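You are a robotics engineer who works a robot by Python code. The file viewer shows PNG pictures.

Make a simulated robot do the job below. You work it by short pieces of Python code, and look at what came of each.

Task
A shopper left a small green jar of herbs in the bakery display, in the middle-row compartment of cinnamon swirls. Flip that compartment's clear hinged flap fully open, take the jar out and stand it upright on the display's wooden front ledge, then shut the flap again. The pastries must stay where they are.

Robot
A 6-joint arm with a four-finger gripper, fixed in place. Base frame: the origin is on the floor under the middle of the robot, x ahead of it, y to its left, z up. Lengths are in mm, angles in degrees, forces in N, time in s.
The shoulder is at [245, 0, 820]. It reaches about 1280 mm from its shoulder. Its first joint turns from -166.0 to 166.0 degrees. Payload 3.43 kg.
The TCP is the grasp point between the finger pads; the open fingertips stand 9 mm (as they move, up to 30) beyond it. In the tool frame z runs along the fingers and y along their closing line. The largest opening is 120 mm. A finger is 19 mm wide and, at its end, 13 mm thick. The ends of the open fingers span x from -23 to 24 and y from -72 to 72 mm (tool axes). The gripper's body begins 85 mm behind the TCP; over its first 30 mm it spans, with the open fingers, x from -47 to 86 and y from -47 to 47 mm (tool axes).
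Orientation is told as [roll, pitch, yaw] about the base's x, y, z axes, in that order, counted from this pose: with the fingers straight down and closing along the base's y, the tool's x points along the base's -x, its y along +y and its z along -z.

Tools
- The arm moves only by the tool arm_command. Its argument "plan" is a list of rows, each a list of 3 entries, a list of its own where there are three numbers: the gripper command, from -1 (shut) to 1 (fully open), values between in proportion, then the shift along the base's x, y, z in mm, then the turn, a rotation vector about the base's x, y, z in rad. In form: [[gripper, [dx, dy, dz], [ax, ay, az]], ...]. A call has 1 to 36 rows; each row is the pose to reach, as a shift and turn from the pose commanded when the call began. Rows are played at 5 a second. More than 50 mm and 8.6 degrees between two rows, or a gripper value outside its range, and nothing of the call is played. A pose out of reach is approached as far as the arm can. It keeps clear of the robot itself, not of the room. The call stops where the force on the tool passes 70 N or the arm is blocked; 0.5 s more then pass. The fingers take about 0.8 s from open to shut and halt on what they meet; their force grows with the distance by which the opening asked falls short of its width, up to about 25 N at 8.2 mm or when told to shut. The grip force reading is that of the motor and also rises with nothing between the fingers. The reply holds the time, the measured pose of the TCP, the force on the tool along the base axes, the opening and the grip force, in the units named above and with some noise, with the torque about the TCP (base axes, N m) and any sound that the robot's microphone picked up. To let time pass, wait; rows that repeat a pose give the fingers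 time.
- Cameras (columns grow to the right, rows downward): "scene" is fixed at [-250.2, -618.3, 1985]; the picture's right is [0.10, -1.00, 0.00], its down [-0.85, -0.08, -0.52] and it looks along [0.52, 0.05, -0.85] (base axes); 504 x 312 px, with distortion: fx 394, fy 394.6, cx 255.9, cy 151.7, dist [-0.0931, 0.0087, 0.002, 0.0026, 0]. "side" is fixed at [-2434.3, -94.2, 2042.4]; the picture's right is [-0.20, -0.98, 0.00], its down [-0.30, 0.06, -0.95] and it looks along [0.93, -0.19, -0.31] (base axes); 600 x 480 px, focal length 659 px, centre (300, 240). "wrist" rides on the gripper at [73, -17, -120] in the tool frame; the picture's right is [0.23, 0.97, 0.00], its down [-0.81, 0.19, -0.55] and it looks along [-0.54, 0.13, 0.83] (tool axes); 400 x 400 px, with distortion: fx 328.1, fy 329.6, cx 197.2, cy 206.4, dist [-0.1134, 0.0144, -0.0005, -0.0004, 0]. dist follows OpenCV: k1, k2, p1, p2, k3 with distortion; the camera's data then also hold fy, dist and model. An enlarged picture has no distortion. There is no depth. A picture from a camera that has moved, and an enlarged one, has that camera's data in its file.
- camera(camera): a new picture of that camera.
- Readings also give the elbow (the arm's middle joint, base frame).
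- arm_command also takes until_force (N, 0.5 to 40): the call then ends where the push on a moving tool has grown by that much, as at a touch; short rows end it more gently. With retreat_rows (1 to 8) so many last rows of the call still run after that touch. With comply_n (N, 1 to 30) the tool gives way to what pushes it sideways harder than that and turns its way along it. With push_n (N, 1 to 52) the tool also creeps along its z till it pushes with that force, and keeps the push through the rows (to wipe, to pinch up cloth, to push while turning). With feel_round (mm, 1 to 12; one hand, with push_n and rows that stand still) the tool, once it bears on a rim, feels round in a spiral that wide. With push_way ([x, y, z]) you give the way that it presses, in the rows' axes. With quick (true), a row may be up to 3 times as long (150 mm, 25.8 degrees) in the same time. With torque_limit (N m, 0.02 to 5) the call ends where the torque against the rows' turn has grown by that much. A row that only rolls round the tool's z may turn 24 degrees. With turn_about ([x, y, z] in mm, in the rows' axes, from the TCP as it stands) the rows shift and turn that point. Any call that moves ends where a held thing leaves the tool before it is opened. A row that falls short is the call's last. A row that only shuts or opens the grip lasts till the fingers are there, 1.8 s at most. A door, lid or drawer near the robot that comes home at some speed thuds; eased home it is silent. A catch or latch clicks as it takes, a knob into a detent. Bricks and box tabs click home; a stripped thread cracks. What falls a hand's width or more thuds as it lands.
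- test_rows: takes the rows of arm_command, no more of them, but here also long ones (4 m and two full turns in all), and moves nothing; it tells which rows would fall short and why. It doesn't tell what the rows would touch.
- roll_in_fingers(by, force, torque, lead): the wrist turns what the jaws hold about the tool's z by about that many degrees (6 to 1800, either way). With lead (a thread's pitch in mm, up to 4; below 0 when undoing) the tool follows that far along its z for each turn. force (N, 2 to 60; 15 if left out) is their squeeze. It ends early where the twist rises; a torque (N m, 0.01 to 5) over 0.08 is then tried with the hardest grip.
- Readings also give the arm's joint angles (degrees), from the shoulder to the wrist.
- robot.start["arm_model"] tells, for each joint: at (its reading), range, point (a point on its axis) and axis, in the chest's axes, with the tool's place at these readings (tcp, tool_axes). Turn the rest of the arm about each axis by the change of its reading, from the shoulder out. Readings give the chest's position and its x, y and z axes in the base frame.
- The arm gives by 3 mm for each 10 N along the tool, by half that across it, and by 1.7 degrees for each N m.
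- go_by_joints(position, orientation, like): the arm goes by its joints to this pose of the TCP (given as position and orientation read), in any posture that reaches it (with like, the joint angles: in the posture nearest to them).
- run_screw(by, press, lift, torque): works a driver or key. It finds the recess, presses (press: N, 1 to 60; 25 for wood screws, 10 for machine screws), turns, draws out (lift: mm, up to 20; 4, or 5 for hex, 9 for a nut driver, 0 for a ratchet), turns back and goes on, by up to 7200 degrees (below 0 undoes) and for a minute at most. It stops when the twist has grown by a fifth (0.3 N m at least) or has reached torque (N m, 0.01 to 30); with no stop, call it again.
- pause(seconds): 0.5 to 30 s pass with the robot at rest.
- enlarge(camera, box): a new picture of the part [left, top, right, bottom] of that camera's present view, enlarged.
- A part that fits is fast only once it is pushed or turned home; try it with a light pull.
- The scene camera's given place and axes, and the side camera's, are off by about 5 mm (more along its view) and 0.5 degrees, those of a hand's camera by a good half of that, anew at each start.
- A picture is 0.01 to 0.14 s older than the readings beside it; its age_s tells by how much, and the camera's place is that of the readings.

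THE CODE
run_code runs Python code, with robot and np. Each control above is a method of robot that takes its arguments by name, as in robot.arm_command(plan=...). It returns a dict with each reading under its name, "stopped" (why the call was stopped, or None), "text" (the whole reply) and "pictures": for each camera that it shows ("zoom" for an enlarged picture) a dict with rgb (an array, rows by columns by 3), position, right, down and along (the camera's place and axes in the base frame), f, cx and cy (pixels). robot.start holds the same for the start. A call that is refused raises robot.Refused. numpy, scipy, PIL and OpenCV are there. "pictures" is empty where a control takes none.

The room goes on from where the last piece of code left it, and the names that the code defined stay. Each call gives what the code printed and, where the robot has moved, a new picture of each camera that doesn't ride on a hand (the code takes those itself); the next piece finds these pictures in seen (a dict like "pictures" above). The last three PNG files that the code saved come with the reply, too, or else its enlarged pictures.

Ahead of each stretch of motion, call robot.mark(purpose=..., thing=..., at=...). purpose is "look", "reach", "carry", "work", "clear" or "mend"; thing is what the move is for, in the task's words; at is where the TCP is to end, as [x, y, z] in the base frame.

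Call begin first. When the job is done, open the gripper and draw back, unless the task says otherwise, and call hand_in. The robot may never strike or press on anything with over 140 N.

Request:
begin()

```text
The code runs in /workdir/runs/start0.
time: 0.0
position: [73.9, -356.1, 1438.2]
orientation: [0.0, 0.1, 0.0]
ft_force: [-0.1, 0.3, -0.3]
wrist_torque: [-0.03, -0.03, -0.02]
width: 119.9
gripper_force: 0.0
joint angles: [118.5, 7.0, 0.0, 33.4, 0.6, 90.2, -118.5]
elbow: [217.0, -52.1, 1316.9]
chest position: [256.7, 0.4, 815.9]
chest axes: [[0.9999, -0.0002, -0.0132], [0.0002, 1.0, 0.0], [0.0132, 0.0, 0.9999]]
at 0 s; pictures: scene, side
```

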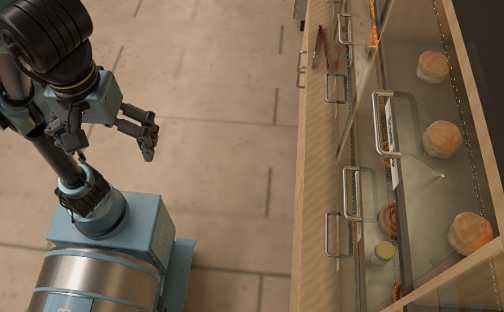

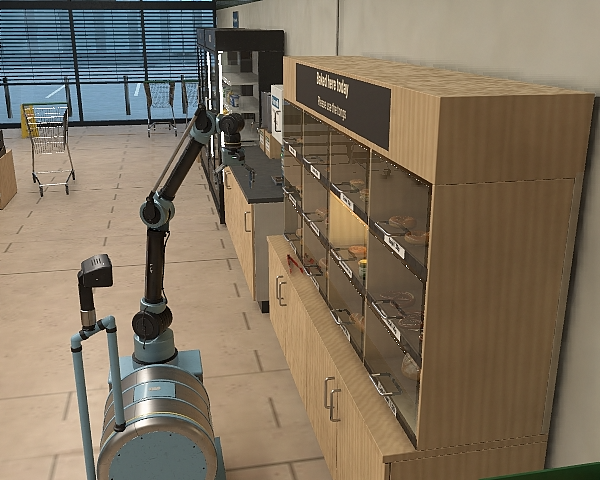

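```python
import numpy as np, cv2
from PIL import Image
print(robot.start.keys())
print(robot.start["arm_model"])
for k,v in robot.start['pictures'].items():
    print(k,{a:b for a,b in v.items() if a!='rgb'})
def sv(p,n,s=1):
    im=Image.fromarray(p['rgb'] if isinstance(p,dict) else p)
    if s!=1: im=im.resize((int(im.width*s),int(im.height*s)),Image.LANCZOS)
    im.save(n+'.png')
z1=robot.enlarge(camera='scene',box=[290,130,470,310]); 
z2=robot.enlarge(camera='side',box=[260,170,440,400]); 
w0=robot.camera(camera='wrist')
print(z1['text'],z1['pictures'].keys())
print({a:b for a,b in z1['pictures']['zoom'].items() if a!='rgb'}, z1['pictures']['zoom']['rgb'].shape)
sv(z1['pictures']['zoom'],'a');sv(z2['pictures']['zoom'],'b');sv(w0['pictures']['wrist'],'c',2)
```

```text
dict_keys(['stopped', 'text', 'time', 'position', 'orientation', 'ft_force', 'wrist_torque', 'width', 'gripper_force', 'joint angles', 'elbow', 'chest position', 'chest axes', 'pictures', 'arm_model'])
{'at': [118.52, 7.04, 0.0, 33.44, 0.65, 90.25, -118.51], 'range': [[-164.0, 164.0], [-52.0, 84.0], [0.0, 0.0], [28.0, 167.0], [-164.0, 164.0], [-115.0, 115.0], [-172.0, 172.0]], 'point': [[-8.7, 0.0, -156.6], [-10.8, 0.0, 3.4], [-21.5, -16.1, 151.6], [-46.5, -53.6, 497.4], [-167.6, -267.5, 864.5], [-215.3, -355.4, 863.9], [-213.7, -355.5, 798.9]], 'axis': [[0.0132, 0.0, -0.9999], [0.0, 0.0, 0.0], [0.0, 0.0, 0.0], [0.0, 0.0, 0.0], [-0.4775, -0.8786, -0.0063], [0.8783, -0.4775, 0.0229], [0.0252, -0.0016, -0.9997]], 'slides': [False, False, False, False, False, False, False], 'tcp': [-209.2, -355.8, 621.0], 'tool_axes': [[-0.9997, 0.0002, -0.0252], [0.0003, 1.0, -0.0016], [0.0252, -0.0016, -0.9997]]}
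scene {'position': array([-250.2, -618.3, 1985. ]), 'right': array([ 0.0955, -0.9954,  0.    ]), 'down': array([-0.8484, -0.0814, -0.523 ]), 'along': array([ 0.5206,  0.05  , -0.8523]), 'f': 394.0, 'cx': 255.9, 'cy': 151.7, 'fy': 394.6, 'dist': array([-0.0931,  0.0087,  0.002 ,  0.0026,  0.    ]), 'model': 'radial', 'age_s': 0.065}
wrist {'position': array([ 8.0000e-01, -3.7470e+02,  1.5584e+03]), 'right': array([-0.2286,  0.9735, -0.0017]), 'down': array([0.8112, 0.1915, 0.5525]), 'along': array([ 0.5382,  0.1248, -0.8335]), 'f': 328.1, 'cx': 197.2, 'cy': 206.4, 'fy': 329.6, 'dist': array([-0.1134,  0.0144, -0.0005, -0.0004,  0.    ]), 'model': 'radial', 'age_s': 0.022}
side {'position': array([-2434.3,   -94.2,  2042.4]), 'right': array([-0.2048, -0.9788,  0.    ]), 'down': array([-0.301 ,  0.063 , -0.9515]), 'along': array([ 0.9314, -0.1949, -0.3075]), 'f': 659.4, 'cx': 300.0, 'cy': 240.0, 'age_s': 0.066}
1.67 times; it has an f, cx and cy of its own dict_keys(['zoom'])
{'position': array([-250.2, -618.3, 1985. ]), 'right': array([ 0.0955, -0.9954,  0.    ]), 'down': array([-0.8484, -0.0814, -0.523 ]), 'along': array([ 0.5206,  0.05  , -0.8523]), 'f': 659.8, 'cx': 41.6, 'cy': 37.6, 'age_s': 0.065} (313, 504, 3)
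at 0 s; pictures: a.png, b.png, c.png
```

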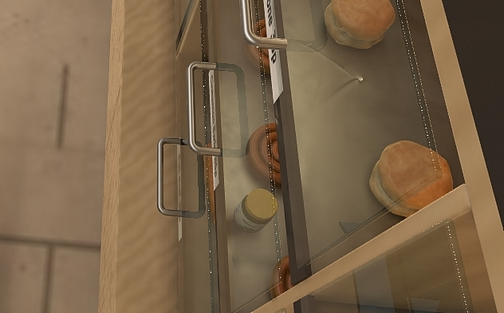

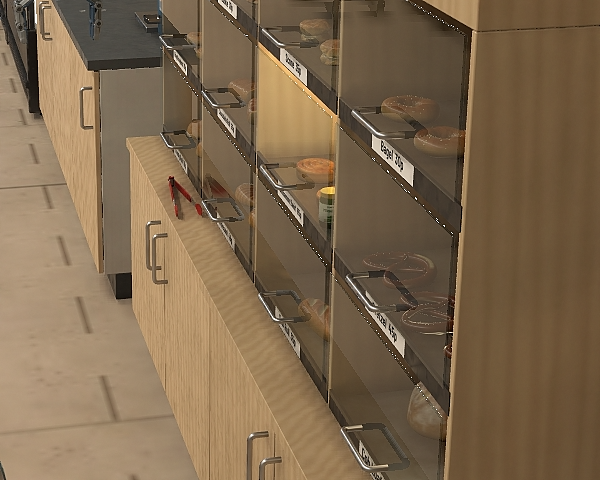

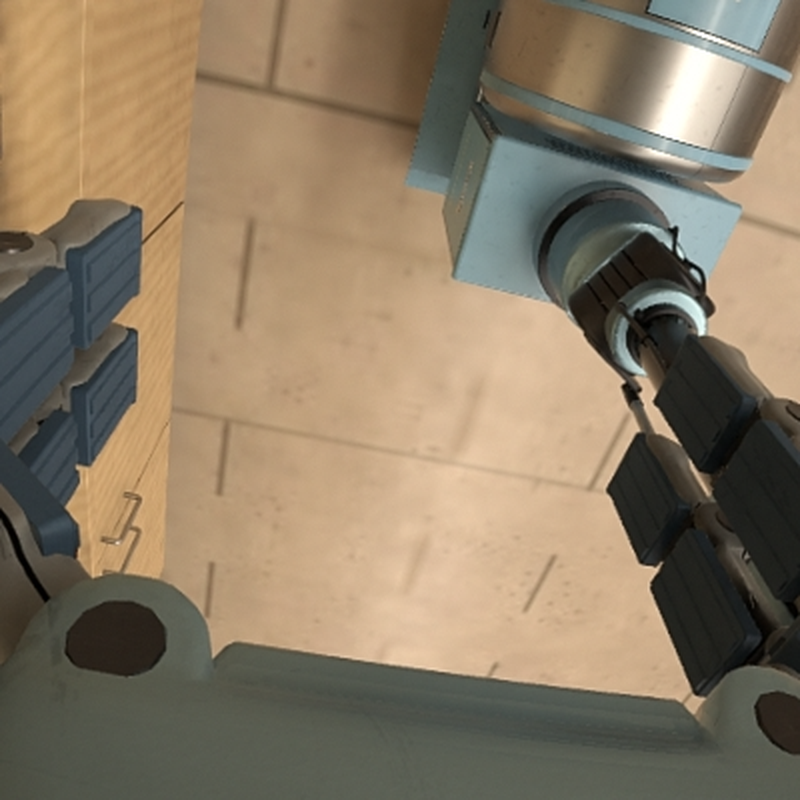

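```python
zs1=robot.enlarge(camera='scene',box=[310,160,430,235])['pictures']['zoom']
zs2=robot.enlarge(camera='scene',box=[310,210,430,285])['pictures']['zoom']
zd1=robot.enlarge(camera='side',box=[305,225,405,305])['pictures']['zoom']
sv(zs1,'a',2);sv(zs2,'b',2);sv(zd1,'c',2)
for z in (zs1,zs2,zd1): print({a:b for a,b in z.items() if a!='rgb'},z['rgb'].shape)
```

```text
{'position': array([-250.2, -618.3, 1985. ]), 'right': array([ 0.0955, -0.9954,  0.    ]), 'down': array([-0.8484, -0.0814, -0.523 ]), 'along': array([ 0.5206,  0.05  , -0.8523]), 'f': 1612.3, 'cx': -221.7, 'cy': -34.0, 'age_s': 0.065} (313, 504, 3)
{'position': array([-250.2, -618.3, 1985. ]), 'right': array([ 0.0955, -0.9954,  0.    ]), 'down': array([-0.8484, -0.0814, -0.523 ]), 'along': array([ 0.5206,  0.05  , -0.8523]), 'f': 1579.0, 'cx': -214.1, 'cy': -233.9, 'age_s': 0.065} (313, 504, 3)
{'position': array([-2434.3,   -94.2,  2042.4]), 'right': array([-0.2048, -0.9788,  0.    ]), 'down': array([-0.301 ,  0.063 , -0.9515]), 'along': array([ 0.9314, -0.1949, -0.3075]), 'f': 3956.4, 'cx': -30.0, 'cy': 90.0, 'age_s': 0.066} (480, 600, 3)
at 0 s; pictures: a.png, b.png, c.png
```

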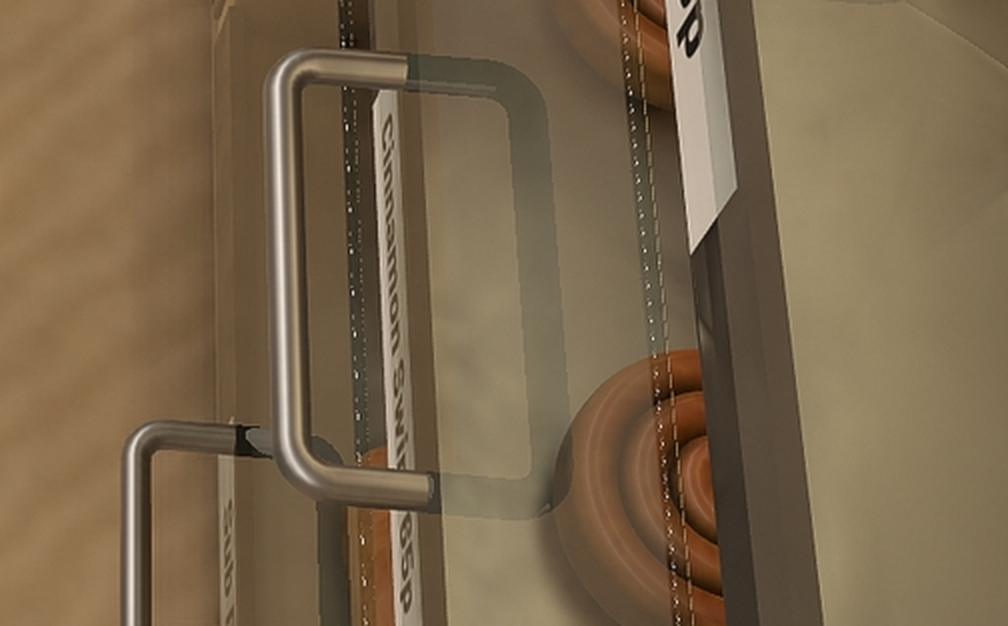

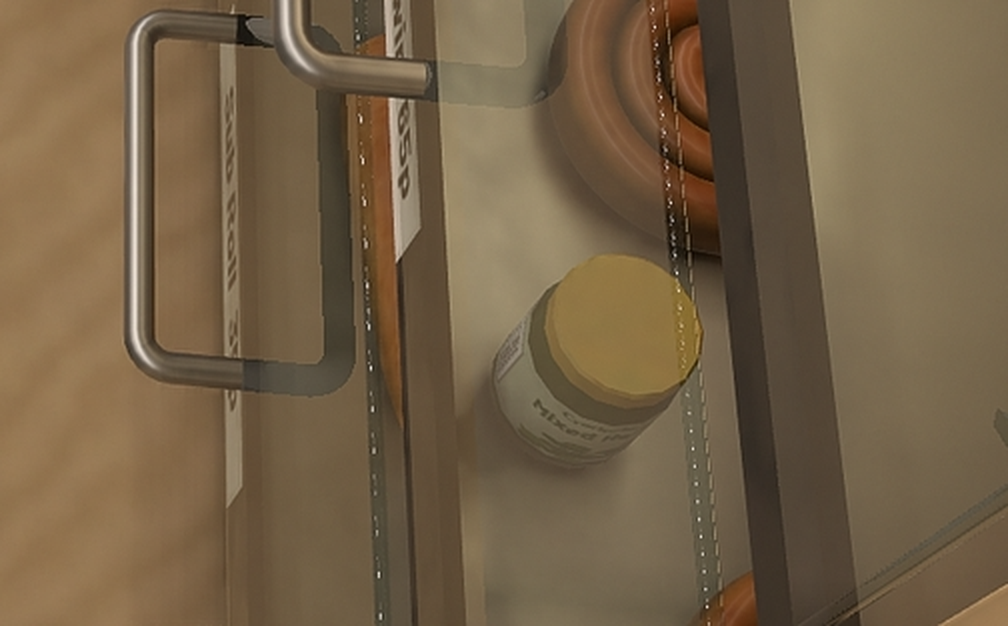

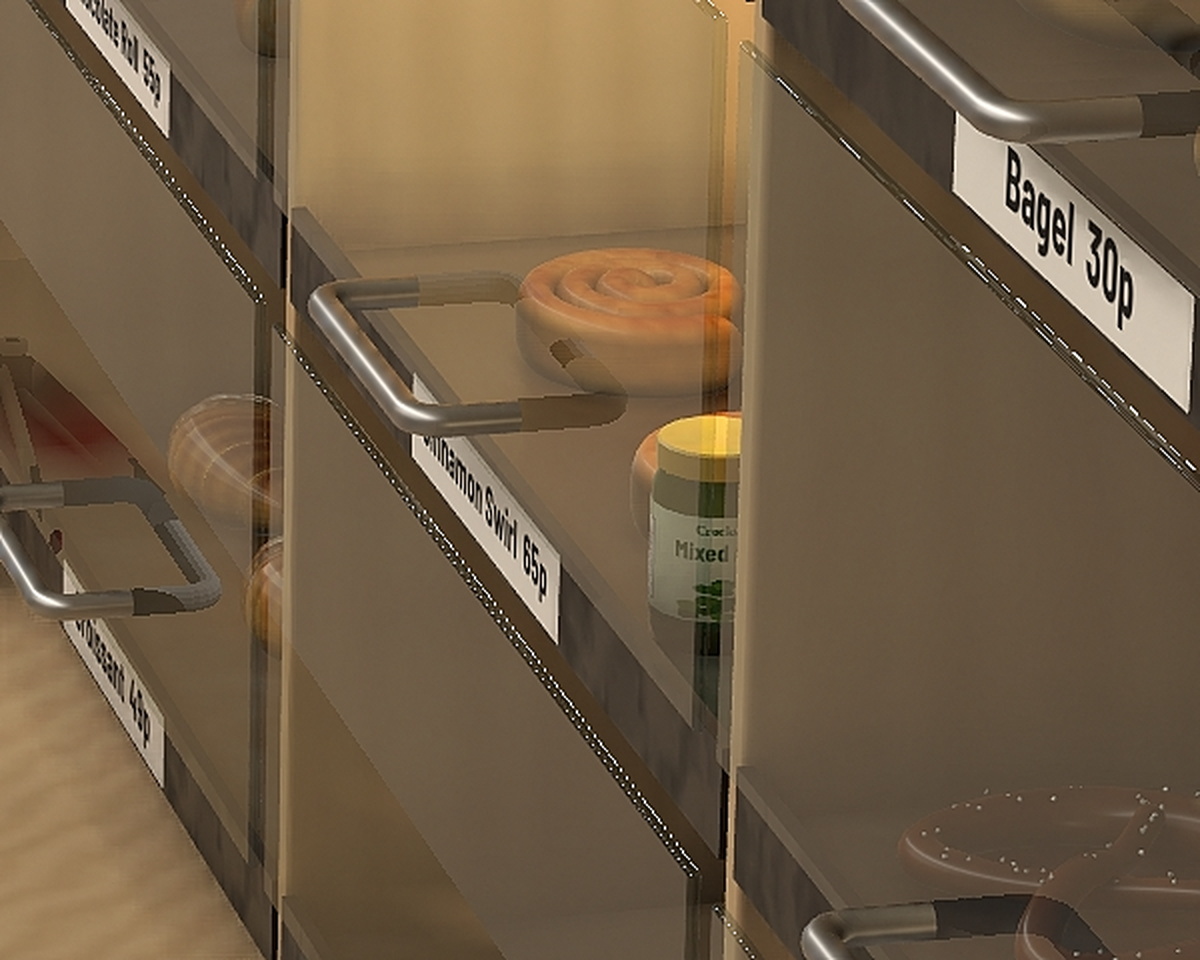

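```python
def ray(c,u,v,s=1):
    u=(u+0.5)/s-0.5 if s!=1 else u; v=(v+0.5)/s-0.5 if s!=1 else v
    fy=c.get('fy',c['f'])
    if 'dist' in c:
        K=np.array([[c['f'],0,c['cx']],[0,fy,c['cy']],[0,0,1.]])
        x,y=cv2.undistortPoints(np.array([[[u,v]]],float),K,np.array(c['dist'],float))[0,0]
    else: x=(u-c['cx'])/c['f']; y=(v-c['cy'])/fy
    d=np.array(c['along'])+x*np.array(c['right'])+y*np.array(c['down'])
    return np.array(c['position'],float),d/np.linalg.norm(d)
def tri(*rs):
    A=np.zeros((3,3));b=np.zeros(3)
    for o,d in rs:
        M=np.eye(3)-np.outer(d,d);A+=M;b+=M@o
    p=np.linalg.solve(A,b)
    return p.round(1),[round(float(np.linalg.norm(np.cross(p-o,d))),1) for o,d in rs]
def proj(c,P,s=1):
    P=np.atleast_2d(np.array(P,float))-c['position']
    z=P@c['along'];x=P@c['right']/z;y=P@c['down']/z
    if 'dist' in c:
        k1,k2,p1,p2,k3=c['dist'];r2=x*x+y*y;k=1+k1*r2+k2*r2*r2
        x,y=x*k+2*p1*x*y+p2*(r2+2*x*x),y*k+p1*(r2+2*y*y)+2*p2*x*y
    uv=np.stack([c['cx']+c['f']*x,c['cy']+c.get('fy',c['f'])*y],1)
    return (uv+0.5)*s-0.5
def hit(r,ax,val):
    o,d=r;return (o+d*(val-o[ax])/d[ax]).round(1)
print('far post base',tri(ray(zs1,408,72,2),ray(zd1,418,291,2)))
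print('near post base',tri(ray(zs1,432,492,2),ray(zd1,521,414,2)))
print('far corner',tri(ray(zs1,290,72,2),ray(zd1,322,298,2)))
print('near corner',tri(ray(zs1,300,478,2),ray(zd1,413,419,2)))
print('lid',tri(ray(zs2,626,324,2),ray(zd1,709,434,2)))
print('label near top',tri(ray(zs2,421,227,2),ray(zd1,560,556,2)))
print('label near bot',tri(ray(zs2,397,264,2),ray(zd1,558,644,2)))
zd2=robot.enlarge(camera='side',box=[305,165,405,245])['pictures']['zoom']
zd3=robot.enlarge(camera='side',box=[295,285,395,365])['pictures']['zoom']
zs3=robot.enlarge(camera='scene',box=[290,20,490,145])['pictures']['zoom']
sv(zd2,'a',2);sv(zd3,'b',2);sv(zs3,'c',2)
```

```text
far post base (array([ 267.4, -839.9, 1095. ]), [1.7, 1.7])
near post base (array([ 126.3, -840.3, 1095.5]), [1.1, 1.1])
far corner (array([ 263. , -802.2, 1096.4]), [1.3, 1.3])
near corner (array([ 126.6, -801.2, 1096.4]), [0.5, 0.5])
lid (array([  52. , -887.7, 1110.6]), [0.3, 0.3])
label near top (array([  96.6, -846.9, 1051.8]), [1.5, 1.5])
label near bot (array([  96.1, -846.9, 1018.5]), [1.5, 1.5])
at 0 s; pictures: a.png, b.png, c.png
```

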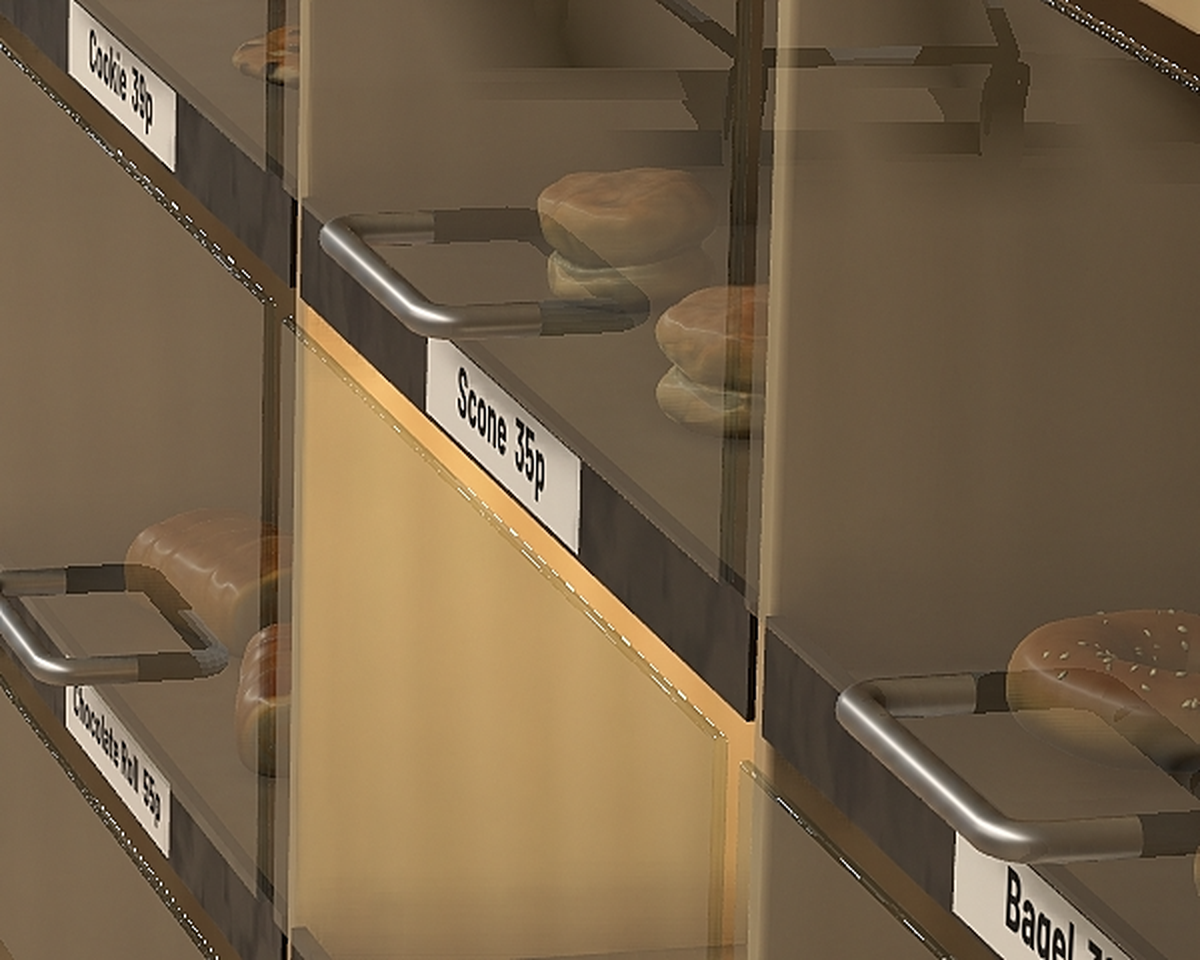

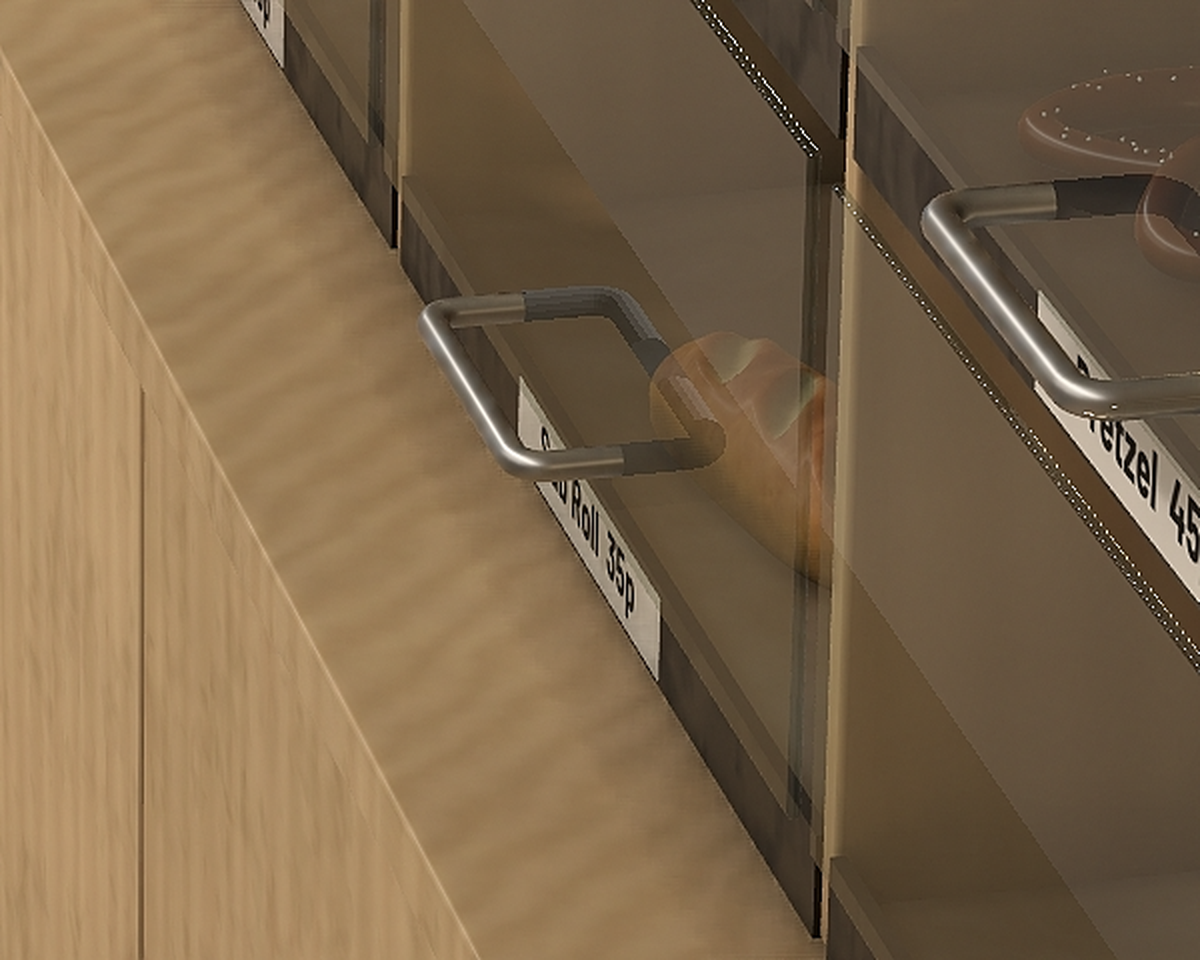

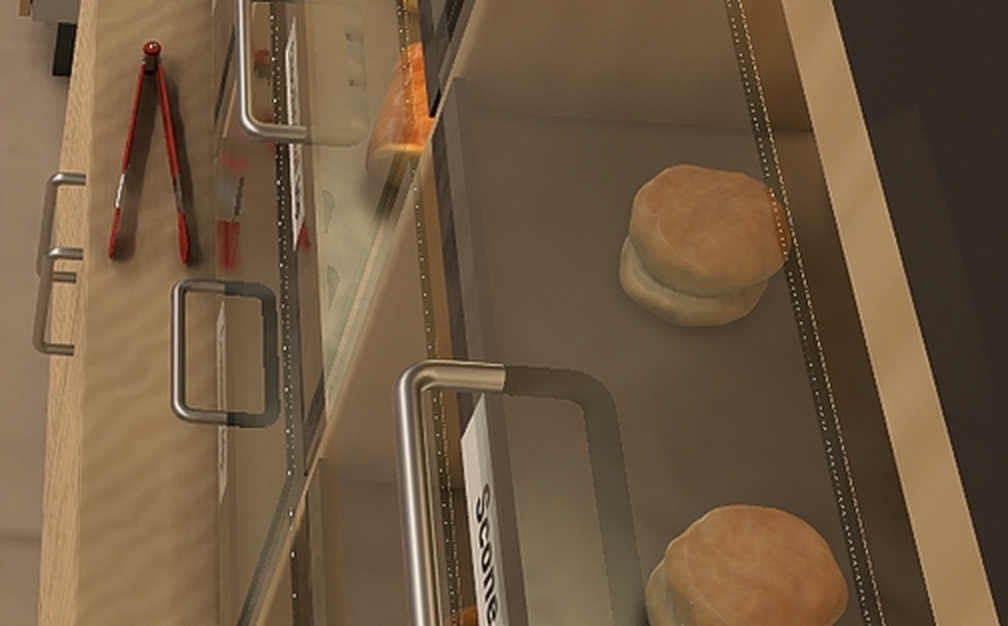

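```python
print('top handle far post',tri(ray(zs3,503,377,2),ray(zd2,435,227,2)))
zz=z1['pictures']['zoom']
print('top handle near post',tri(ray(zz,286,43.5),ray(zd2,541,318,2)))
print('low handle far post',tri(ray(zs2,238,28,2),ray(zd3,524,306,2)))
print('low handle near post',tri(ray(zs2,243,374,2),ray(zd3,623,459,2)))
for n,c,u,v in [('flap top far',zd2,285,318),('flap top near',zd2,722,738),('upper flap bottom near',zd2,724,582),('flap bottom near',zd1,697,727),('low flap top near',zd1,692,875),('low flap top far',zd1,277,328),('low flap bottom near',zd3,792,818)]:
    print(n,hit(ray(c,u,v,2),1,-841))
for n,c,u,v in [('rail top far',zd1,293,208),('rail top near',zd1,722,768),('rail bot near',zd1,720,858),('up rail bot near',zd2,748,720),('up rail top near',zd2,750,615),('up rail bot far',zd2,301,297),('low rail bot near',zd3,813,937),('low rail bot far',zd3,401,262)]:
    print(n,hit(ray(c,u,v,2),1,-848))
for c,u,v in [(zs1,620,0),(zs1,672,620),(zs1,637,0),(zs1,693,620),(zs2,700,620),(zs2,724,620),(zs3,416,190)]:
    print('hinge',[hit(ray(c,u,v,2),2,z) for z in (1270,1290)])
for z in (720,735,750):
    print(z,'ledge front side',hit(ray(zd3,0,45,2),2,z),hit(ray(zd3,480,958,2),2,z),'scene',hit(ray(zs3,80,600,2),2,z),hit(ray(zs3,92,20,2),2,z),hit(ray(zz,116,300),2,z))
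```

```text
top handle far post (array([ 269.9, -840.9, 1393.5]), [2.0, 2.0])
top handle near post (array([ 128.2, -840.5, 1393.5]), [1.7, 1.7])
low handle far post (array([ 268.1, -839.9,  796.2]), [2.0, 2.0])
low handle near post (array([ 126.8, -839.7,  796.4]), [2.0, 2.0])
flap top far [ 479.  -841.  1310.1]
flap top near [ -95.1 -841.  1308.1]
upper flap bottom near [ -92.  -841.  1359.4]
flap bottom near [ -92.3 -841.  1061.4]
low flap top near [ -92.  -841.  1008.1]
low flap top far [ 475.7 -841.  1010.4]
low flap bottom near [ -93.  -841.   762.1]
rail top far [ 480.  -848.  1059.2]
rail top near [ -98.9 -848.  1048.8]
rail bot near [-100. -848. 1017.]
up rail bot near [ -99.9 -848.  1315.1]
up rail top near [ -98.4 -848.  1349.8]
up rail bot far [ 481.6 -848.  1317.5]
low rail bot near [ -99.  -848.   718.8]
low rail bot far [ 481.4 -848.   722.4]
hinge [array([ 192.4, -850.1, 1270. ]), array([ 180. , -843.6, 1290. ])]
hinge [array([  26.3, -849.4, 1270. ]), array([  18.6, -842.9, 1290. ])]
hinge [array([ 192.8, -854.4, 1270. ]), array([ 180.4, -847.8, 1290. ])]
hinge [array([  26.8, -854.2, 1270. ]), array([  19. , -847.6, 1290. ])]
hinge [array([ -68.3, -849.3, 1270. ]), array([ -73.4, -842.8, 1290. ])]
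hinge [array([ -67.8, -854.5, 1270. ]), array([ -72.9, -847.9, 1290. ])]
hinge [array([ 503.2, -850.4, 1270. ]), array([ 482.1, -843.9, 1290. ])]
720 ledge front side [ 753.6 -733.9  720. ] [ -92.1 -731.2  720. ] scene [ 594.9 -730.5  720. ] [1289.2 -722.2  720. ] [ -18.8 -731.2  720. ]
735 ledge front side [ 717.5 -726.7  735. ] [-118.7 -724.   735. ] scene [ 584.9 -729.2  735. ] [1271.  -720.9  735. ] [ -21.5 -729.8  735. ]
750 ledge front side [ 681.3 -719.4  750. ] [-145.2 -716.8  750. ] scene [ 574.9 -727.9  750. ] [1252.7 -719.7  750. ] [ -24.3 -728.5  750. ]
at 0 s; pictures: none, as the robot has not moved
```

```python
from scipy.spatial.transform import Rotation as Rot, Slerp
R0=np.diag([-1.,1,-1])
def Rof(rpy): return Rot.from_euler('xyz',rpy,degrees=True).as_matrix()@R0
def rpy(R): return Rot.from_matrix(R@R0.T).as_euler('xyz',degrees=True).round(1)
def Rh(phi): return Rof([-(90-phi),0,0])
cur={'p':np.array(robot.start['position'],float),'R':Rof([0,0,0]),'g':1.0}
def rows(poses):
    return [[float(g),[float(a) for a in (np.array(p)-cur['p'])],[float(a) for a in Rot.from_matrix(R@cur['R'].T).as_rotvec()]] for g,p,R in poses]
H=np.array([-843.,1307.]);Ld,Ln=211.5,43.
def hp(th,x=197.,ld=None,ln=None):
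    ld=Ld if ld is None else ld; ln=Ln if ln is None else ln
    t=np.radians(th);return np.array([x,H[0]+ld*np.sin(t)+ln*np.cos(t),H[1]-ld*np.cos(t)+ln*np.sin(t)])
for th in (90,100,110,120,135):
  for phi in (40,50,60,70):
    r=robot.test_rows(plan=rows([(0,hp(0),Rh(15)),(0,hp(th/2),Rh((15+phi)/2)),(0,hp(th),Rh(phi))]))
    print(th,phi,r['text'][:260].replace('\n',' | '))
a=robot.enlarge(camera='side',box=[150,90,270,186])['pictures']['zoom']
b=robot.enlarge(camera='scene',box=[10,50,210,175])['pictures']['zoom']
sv(a,'a',2);sv(b,'b',2)
```

```text
90 40 every row is in reach
90 50 every row is in reach
90 60 every row is in reach
90 70 every row is in reach
100 40 every row is in reach
100 50 every row is in reach
100 60 every row is in reach
100 70 every row is in reach
110 40 every row is in reach
110 50 every row is in reach
110 60 every row is in reach
110 70 would fall short: row 3 (row 3: joint 3 at its end (1 is at the shoulder); short by 13.0 mm and 2.0 degrees; no clear posture reaches the last pose from here; it does with the tool turned by [-15.0, 0.0, 0.0] degrees about the base axes)
120 40 every row is in reach
120 50 every row is in reach
120 60 would fall short: row 3 (row 3: joint 3 at its end (1 is at the shoulder); short by 15.0 mm and 2.0 degrees; no clear posture reaches the last pose from here; it does with the tool turned by [-15.0, 0.0, 0.0] degrees about the base axes)
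120 70 would fall short: row 3 (row 3: the arm can't take that pose from this posture; short by 40.0 mm and 5.0 degrees; no clear posture reaches the last pose from here; it does with the tool turned by [-30.0, 0.0, 0.0] degrees about the base axes)
135 40 every row is in reach
135 50 would fall short: row 3 (row 3: joint 3 at its end (1 is at the shoulder); short by 28.0 mm and 2.0 degrees; no clear posture reaches the last pose from here; it does with the tool turned by [-15.0, 0.0, 0.0] degrees about the base axes)
135 60 would fall short: row 3 (row 3: the arm can't take that pose from this posture; short by 56.0 mm and 5.0 degrees; no clear posture reaches the last pose from here; it does with the tool turned by [-30.0, 0.0, 0.0] degrees about the base axes)
135 70 would fall short: row 3 (row 3: the arm can't take that pose from this posture; short by 79.0 mm and 9.0 degrees; no clear posture reaches the last pose from here)
at 0 s; pictures: scene, side, a.png, b.png
```

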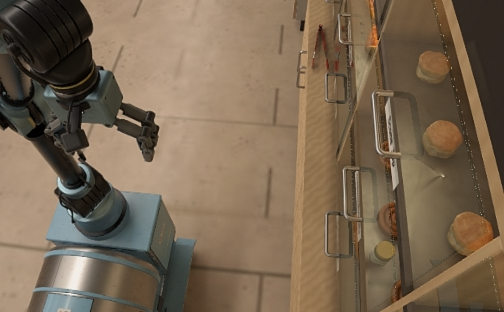

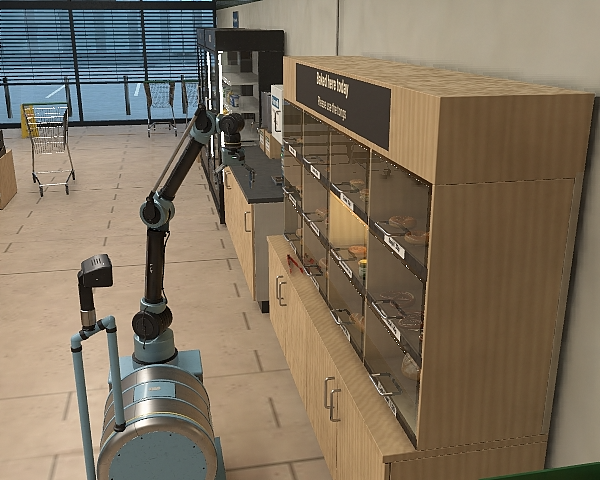

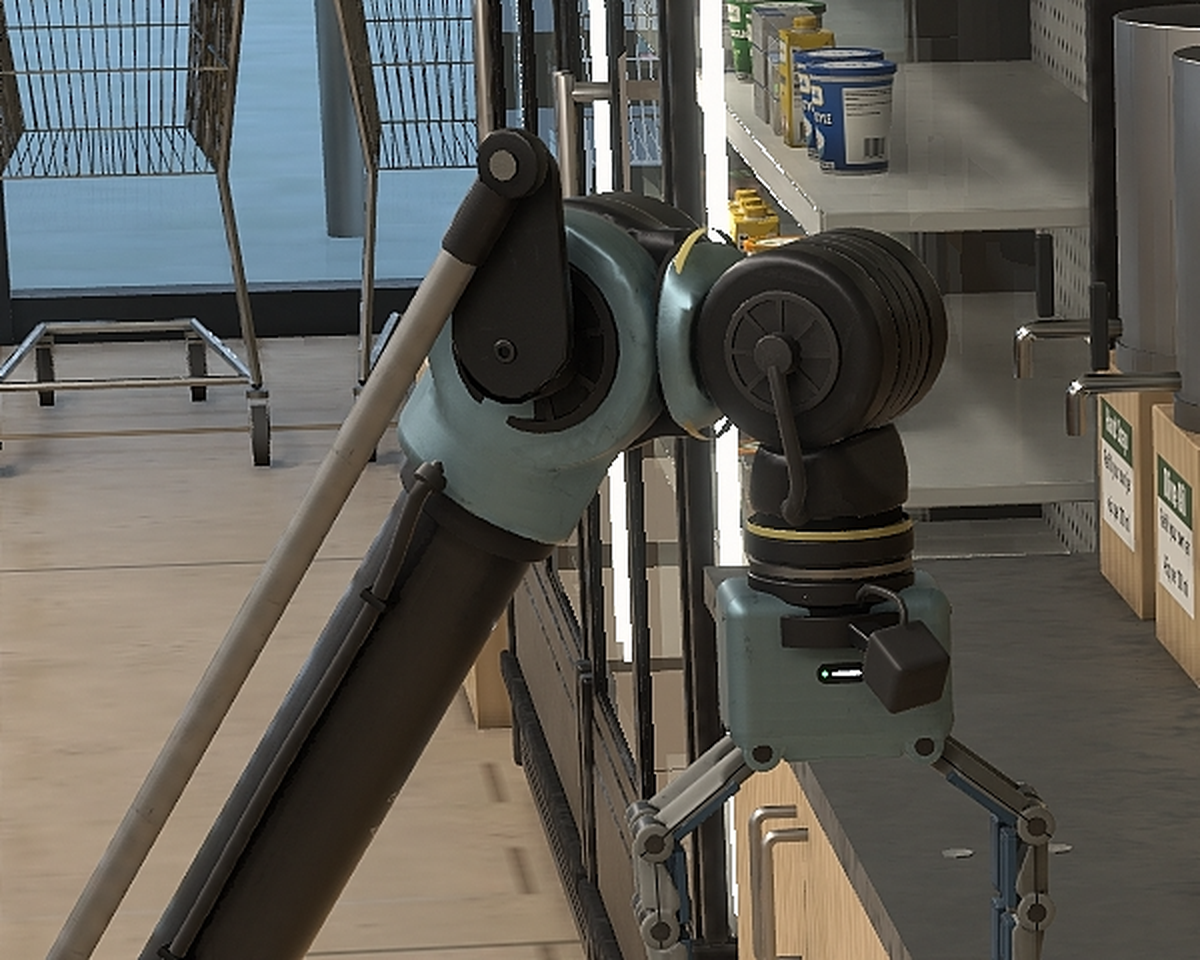

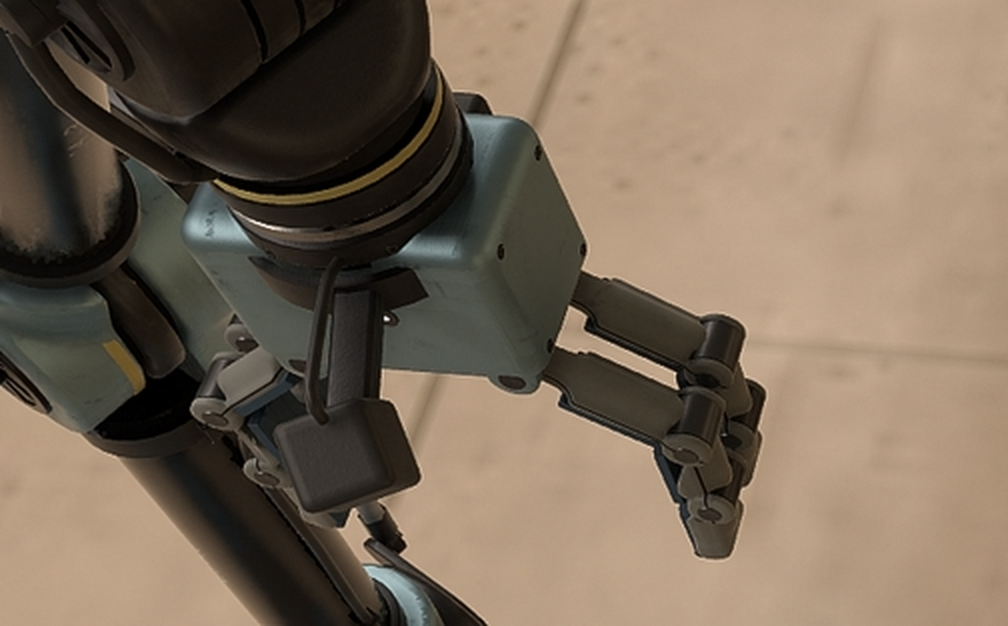

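```python
from PIL import ImageDraw
def draw(c,pts,n,s=2,lines=()):
    im=Image.fromarray(c['rgb']);im=im.resize((int(im.width*s),int(im.height*s)),Image.LANCZOS);d=ImageDraw.Draw(im)
    if len(pts):
      for u,v in proj(c,pts,s): d.ellipse([u-3,v-3,u+3,v+3],outline=(255,0,0))
    for A,B in lines:
        uv=proj(c,np.linspace(A,B,20),s);d.line([tuple(q) for q in uv],fill=(0,255,0))
    im.save(n+'.png')
Rs=Rof(robot.start['orientation']);ps=np.array(robot.start['position'])
tp=[ps+Rs@np.array([x,y,9]) for x in(-23,24) for y in(-72,-60,60,72)]+[ps+Rs@np.array([73,-17,-120]),ps+Rs@np.array([0,0,-243])]
ga=robot.enlarge(camera='side',box=[185,105,285,185])['pictures']['zoom']
gb=robot.enlarge(camera='scene',box=[50,100,170,175])['pictures']['zoom']
draw(ga,tp,'a');draw(gb,tp,'b')
print(proj(ga,tp,2).round(),proj(gb,tp,2).round())
draw(w0['pictures']['wrist'],tp[:8],'c')
```

```text
[[ 800. 1016.]
 [ 764. 1018.]
 [ 399. 1036.]
 [ 362. 1037.]
 [ 820. 1049.]
 [ 783. 1051.]
 [ 412. 1069.]
 [ 374. 1071.]
 [ 658.  692.]
 [ 565.  265.]] [[ 959.  340.]
 [ 903.  336.]
 [ 351.  291.]
 [ 296.  287.]
 [ 908.  533.]
 [ 851.  528.]
 [ 278.  479.]
 [ 221.  475.]
 [ 334.  369.]
 [  60. -550.]]
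at 0 s; pictures: a.png, b.png, c.png
```

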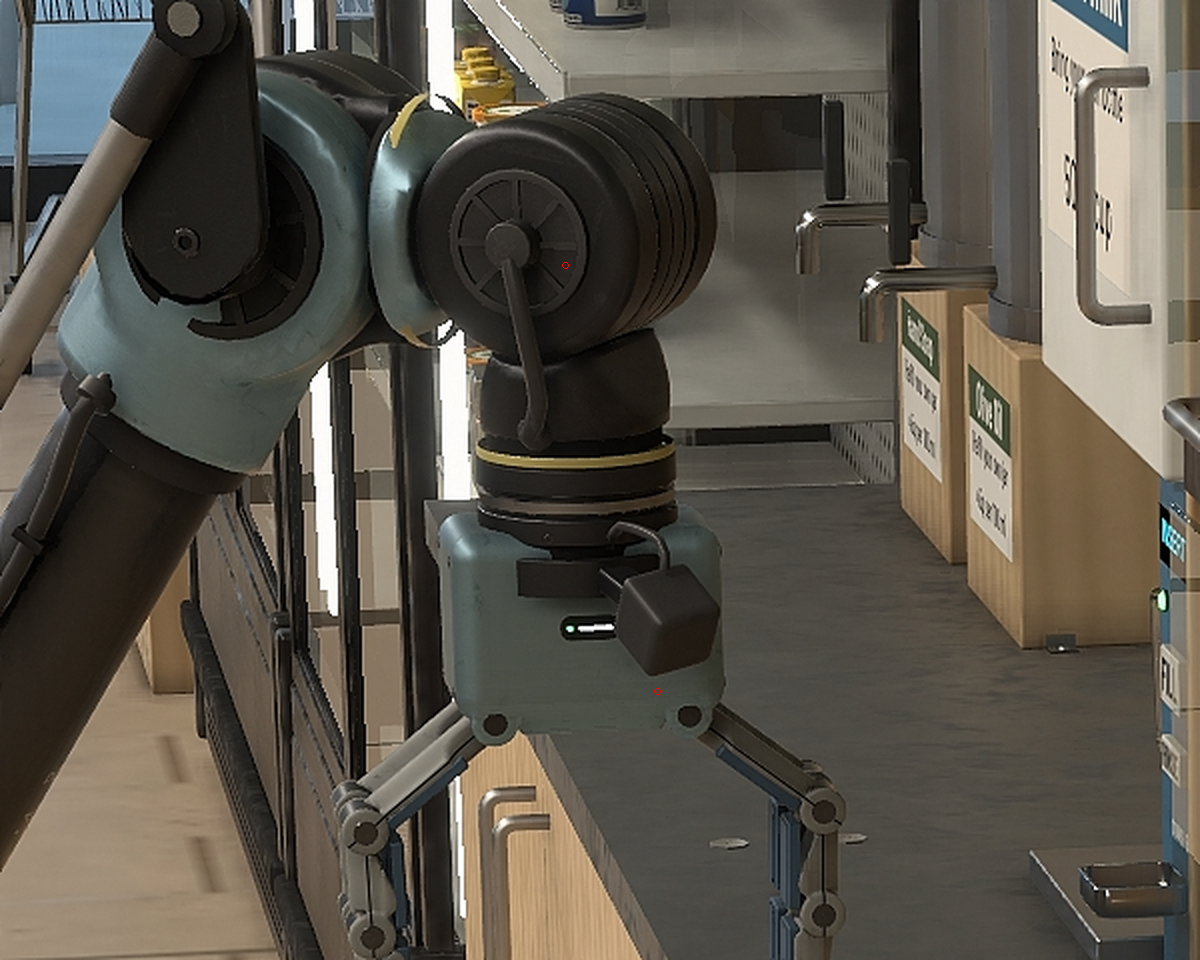

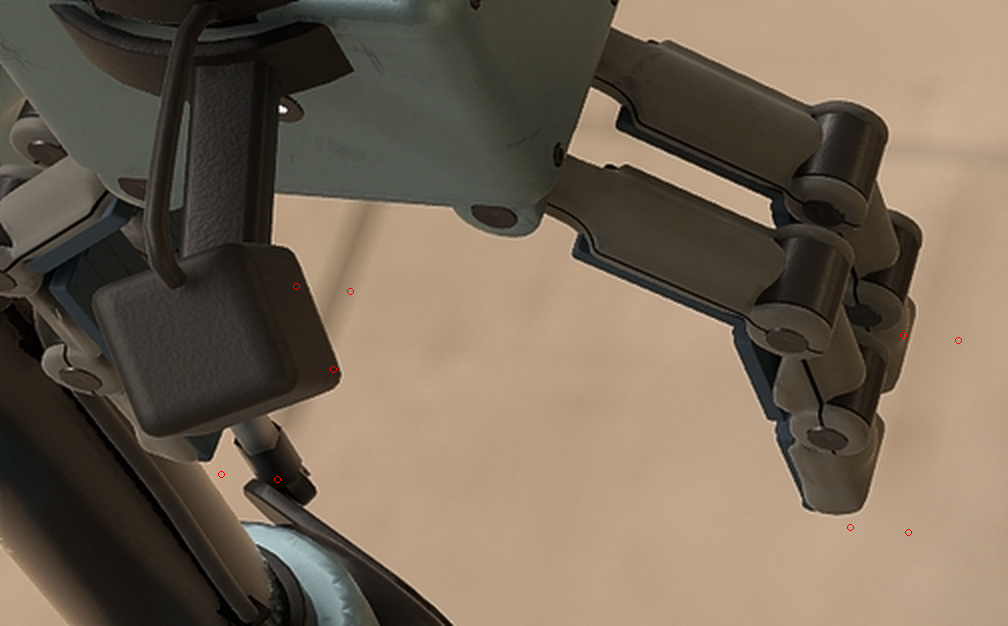

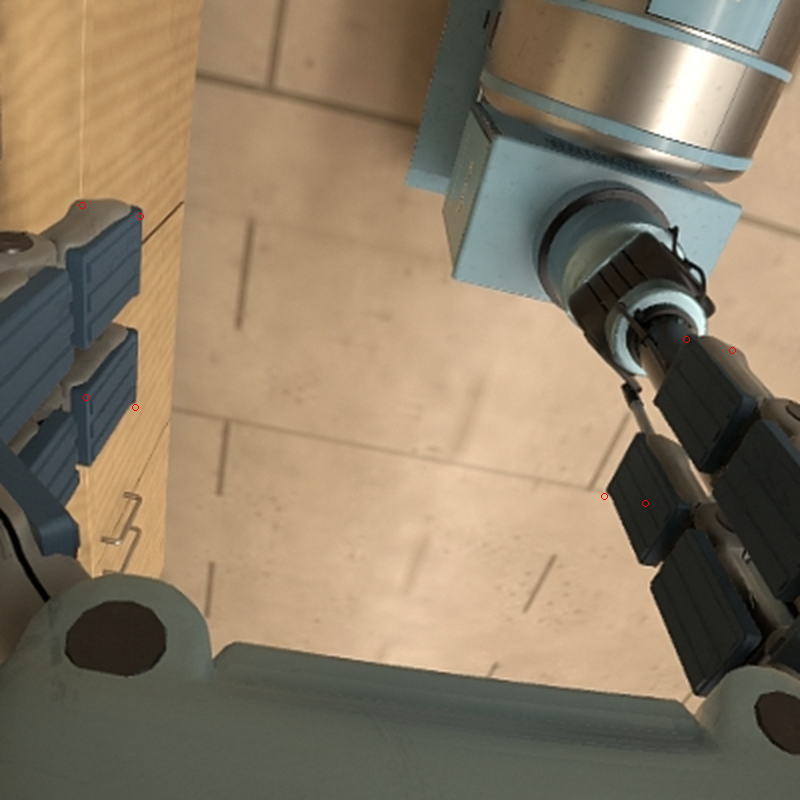

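```python
def gw(w): return w/60.-1
def brief(r):
    print({k:r.get(k) for k in ('time','stopped','position','orientation','ft_force','wrist_torque','width','gripper_force','joint angles')})
    ex=[l for l in r['text'].split('\n') if not l.startswith(('time','position','orientation','ft_force','wrist_torque','width','gripper_force','joint angles','elbow','chest'))]
    if ex: print('  >>',ex)
def play(poses,**kw):
    r=robot.arm_command(plan=rows(poses),**kw)
    g,p,R=poses[-1]
    if r['stopped'] or kw.get('comply_n') or kw.get('push_n'):
        cur.update(p=np.array(r['position'],float),R=Rof(r['orientation']),g=g)
    else: cur.update(p=np.array(p,float),R=R,g=g)
    brief(r);return r
def path(way,vmax=42.,wmax=7.5,ramp=3,smooth=0):
    # way: list of (g,p,R) after the current pose; returns evenly timed rows with eased ends and rounded corners
    W=[(cur['g'],cur['p'],cur['R'])]+list(way)
    T=[0]
    for a,b in zip(W[:-1],W[1:]):
        T.append(T[-1]+max(np.linalg.norm(np.array(b[1])-a[1])/vmax,np.degrees(Rot.from_matrix(b[2]@a[2].T).magnitude())/wmax,1e-3))
    V=np.array([[w[0],*w[1],*Rot.from_matrix(w[2]@cur['R'].T).as_rotvec()] for w in W])
    def at(t):
        if t<0: return 2*V[0]-at(-t)
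        if t>T[-1]: return 2*V[-1]-at(2*T[-1]-t)
        return np.array([np.interp(t,T,V[:,i]) for i in range(7)])
    n=1
    while True:
        v=np.array([min(1,(i+1)/(ramp+1),(n-i)/(ramp+1)) for i in range(n)])
        if v.sum()>=T[-1]: break
        n+=1
    ts=np.minimum(np.cumsum(v)/v.sum()*T[-1],T[-1]);out=[]
    for t in ts:
        x=np.mean([at(t+d) for d in np.linspace(-smooth,smooth,21)],0) if smooth else at(t)
        out.append((float(np.clip(x[0],-1,1)),x[1:4],Rot.from_rotvec(x[4:]).as_matrix()@cur['R']))
    return out
def wv(phi): return np.array([0,np.cos(np.radians(phi)),np.sin(np.radians(phi))])
h0=np.array([192,-803,1084.])
pre=h0+100*wv(20)
P=path([(gw(45),pre,Rh(20))]);print(len(P),robot.test_rows(plan=rows(P))['text'])
robot.mark(purpose='reach',thing="handle of the cinnamon swirl compartment's flap",at=[float(a) for a in h0+10*wv(20)])
r=play(P)
print(r['pictures'].keys())
w1=robot.camera(camera='wrist')['pictures']['wrist'];sv(w1,'a',2.5)
```

```text
15 every row is in reach
{'time': 4.2, 'stopped': None, 'position': [189.7, -709.3, 1120.3], 'orientation': [-70.2, 0.0, -0.2], 'ft_force': [-0.1, 0.6, 0.2], 'wrist_torque': [-0.02, 0.02, 0.06], 'width': 46.6, 'gripper_force': 0.0, 'joint angles': [98.3, -4.9, 0.0, 104.6, 21.9, 21.3, -112.6]}
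  >> ["joints allow a turn about the tool's z of: [280.0, -60.0]"]
dict_keys([])
at 4 s; pictures: scene, side, a.png
```

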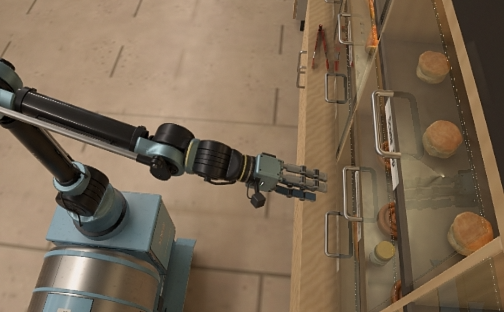

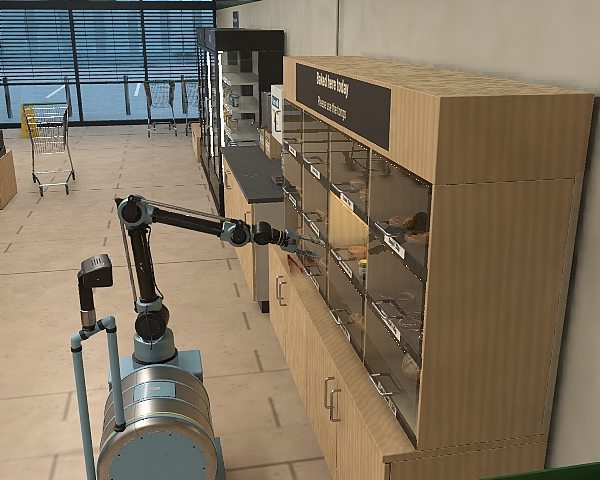

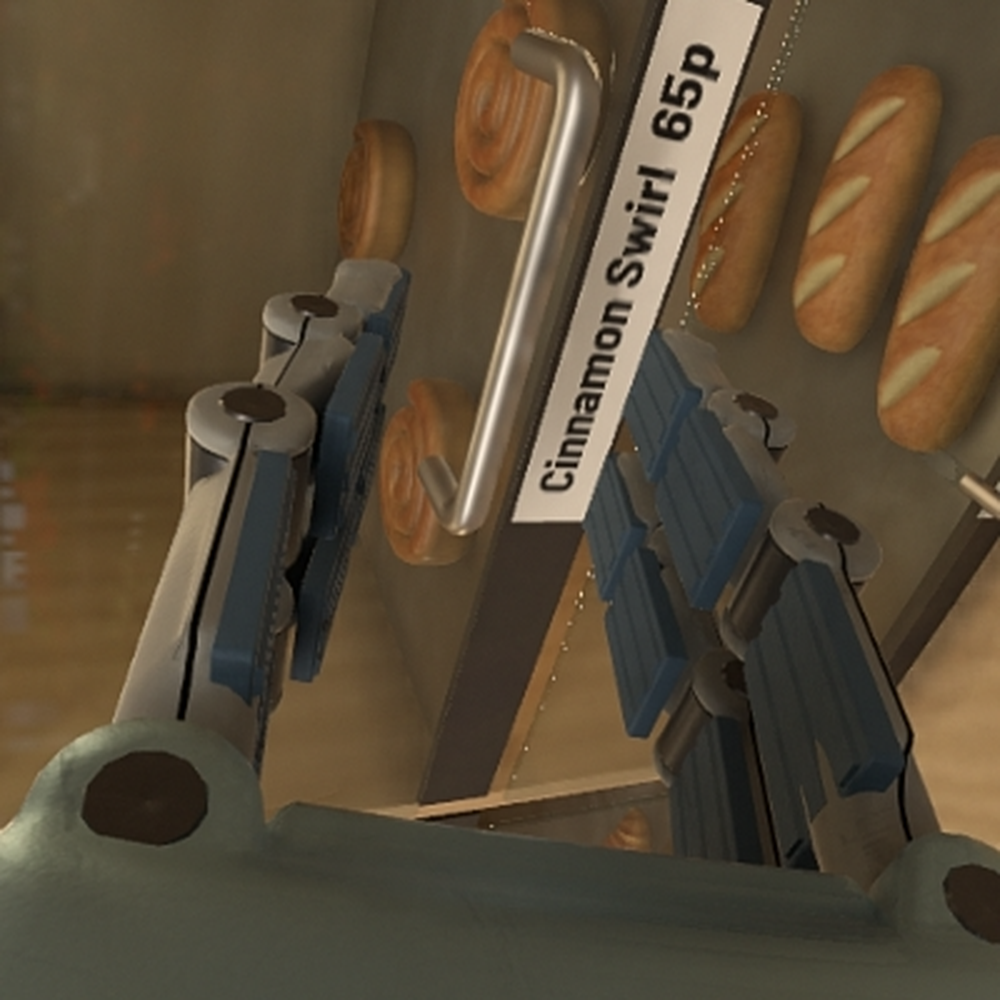

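```python
from scipy.optimize import least_squares
pts=np.array([[267.4,-840,1095.3],[126.3,-840,1095.3],[265,-801.5,1095.8],[128.6,-801.5,1095.8]])
obs=np.array([[430,464],[520,52],[459,519],[578,76]])
f=lambda t:(proj(w1,pts+t,2.5)-obs).ravel()
s=least_squares(f,[0,0,0]);print(s.x.round(1),s.fun.round(1))
print('far post',tri(ray(w1,430,464,2.5),ray(zs1,408,72,2)),tri(ray(w1,430,464,2.5),ray(zd1,418,291,2)))
print('near post',tri(ray(w1,520,52,2.5),ray(zs1,432,492,2)),tri(ray(w1,520,52,2.5),ray(zd1,521,414,2)))
print('label far top',tri(ray(w1,512,520,2.5),ray(zs1,395,72,2)),tri(ray(w1,512,520,2.5),ray(zd1,414,372,2)))
Rs=Rof(r['orientation']);ps=np.array(r['position'])
tp=[ps+Rs@np.array([x,y,29]) for x in(-23,24) for y in(-23.3,23.3)]
ga=robot.enlarge(camera='side',box=[270,210,370,290])['pictures']['zoom']
gb=robot.enlarge(camera='scene',box=[270,155,390,230])['pictures']['zoom']
draw(ga,tp,'a');draw(gb,tp,'b');draw(w1,list(pts+s.x)+tp,'c',2.5)
print(proj(ga,tp,2).round(),proj(gb,tp,2).round())
```

```text
[  1.4  -8.1 -17.4] [-0.8 -0.3  3.7 -3.3  1.3  0.6 -3.7  2.7]
far post (array([ 270.7, -842.9, 1081. ]), [4.8, 4.8]) (array([ 264.6, -839.8, 1088.5]), [7.3, 7.3])
near post (array([ 130.1, -842.1, 1082.1]), [1.8, 1.8]) (array([ 129.7, -840.7, 1088.2]), [6.1, 6.1])
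label far top (array([ 298. , -848.9, 1037.3]), [2.6, 2.6]) (array([ 292.4, -845.5, 1046.9]), [7.2, 7.2])
[[621. 438.]
 [577. 555.]
 [651. 479.]
 [607. 598.]] [[461. 189.]
 [388. 251.]
 [460. 333.]
 [385. 391.]]
at 4 s; pictures: a.png, b.png, c.png
```

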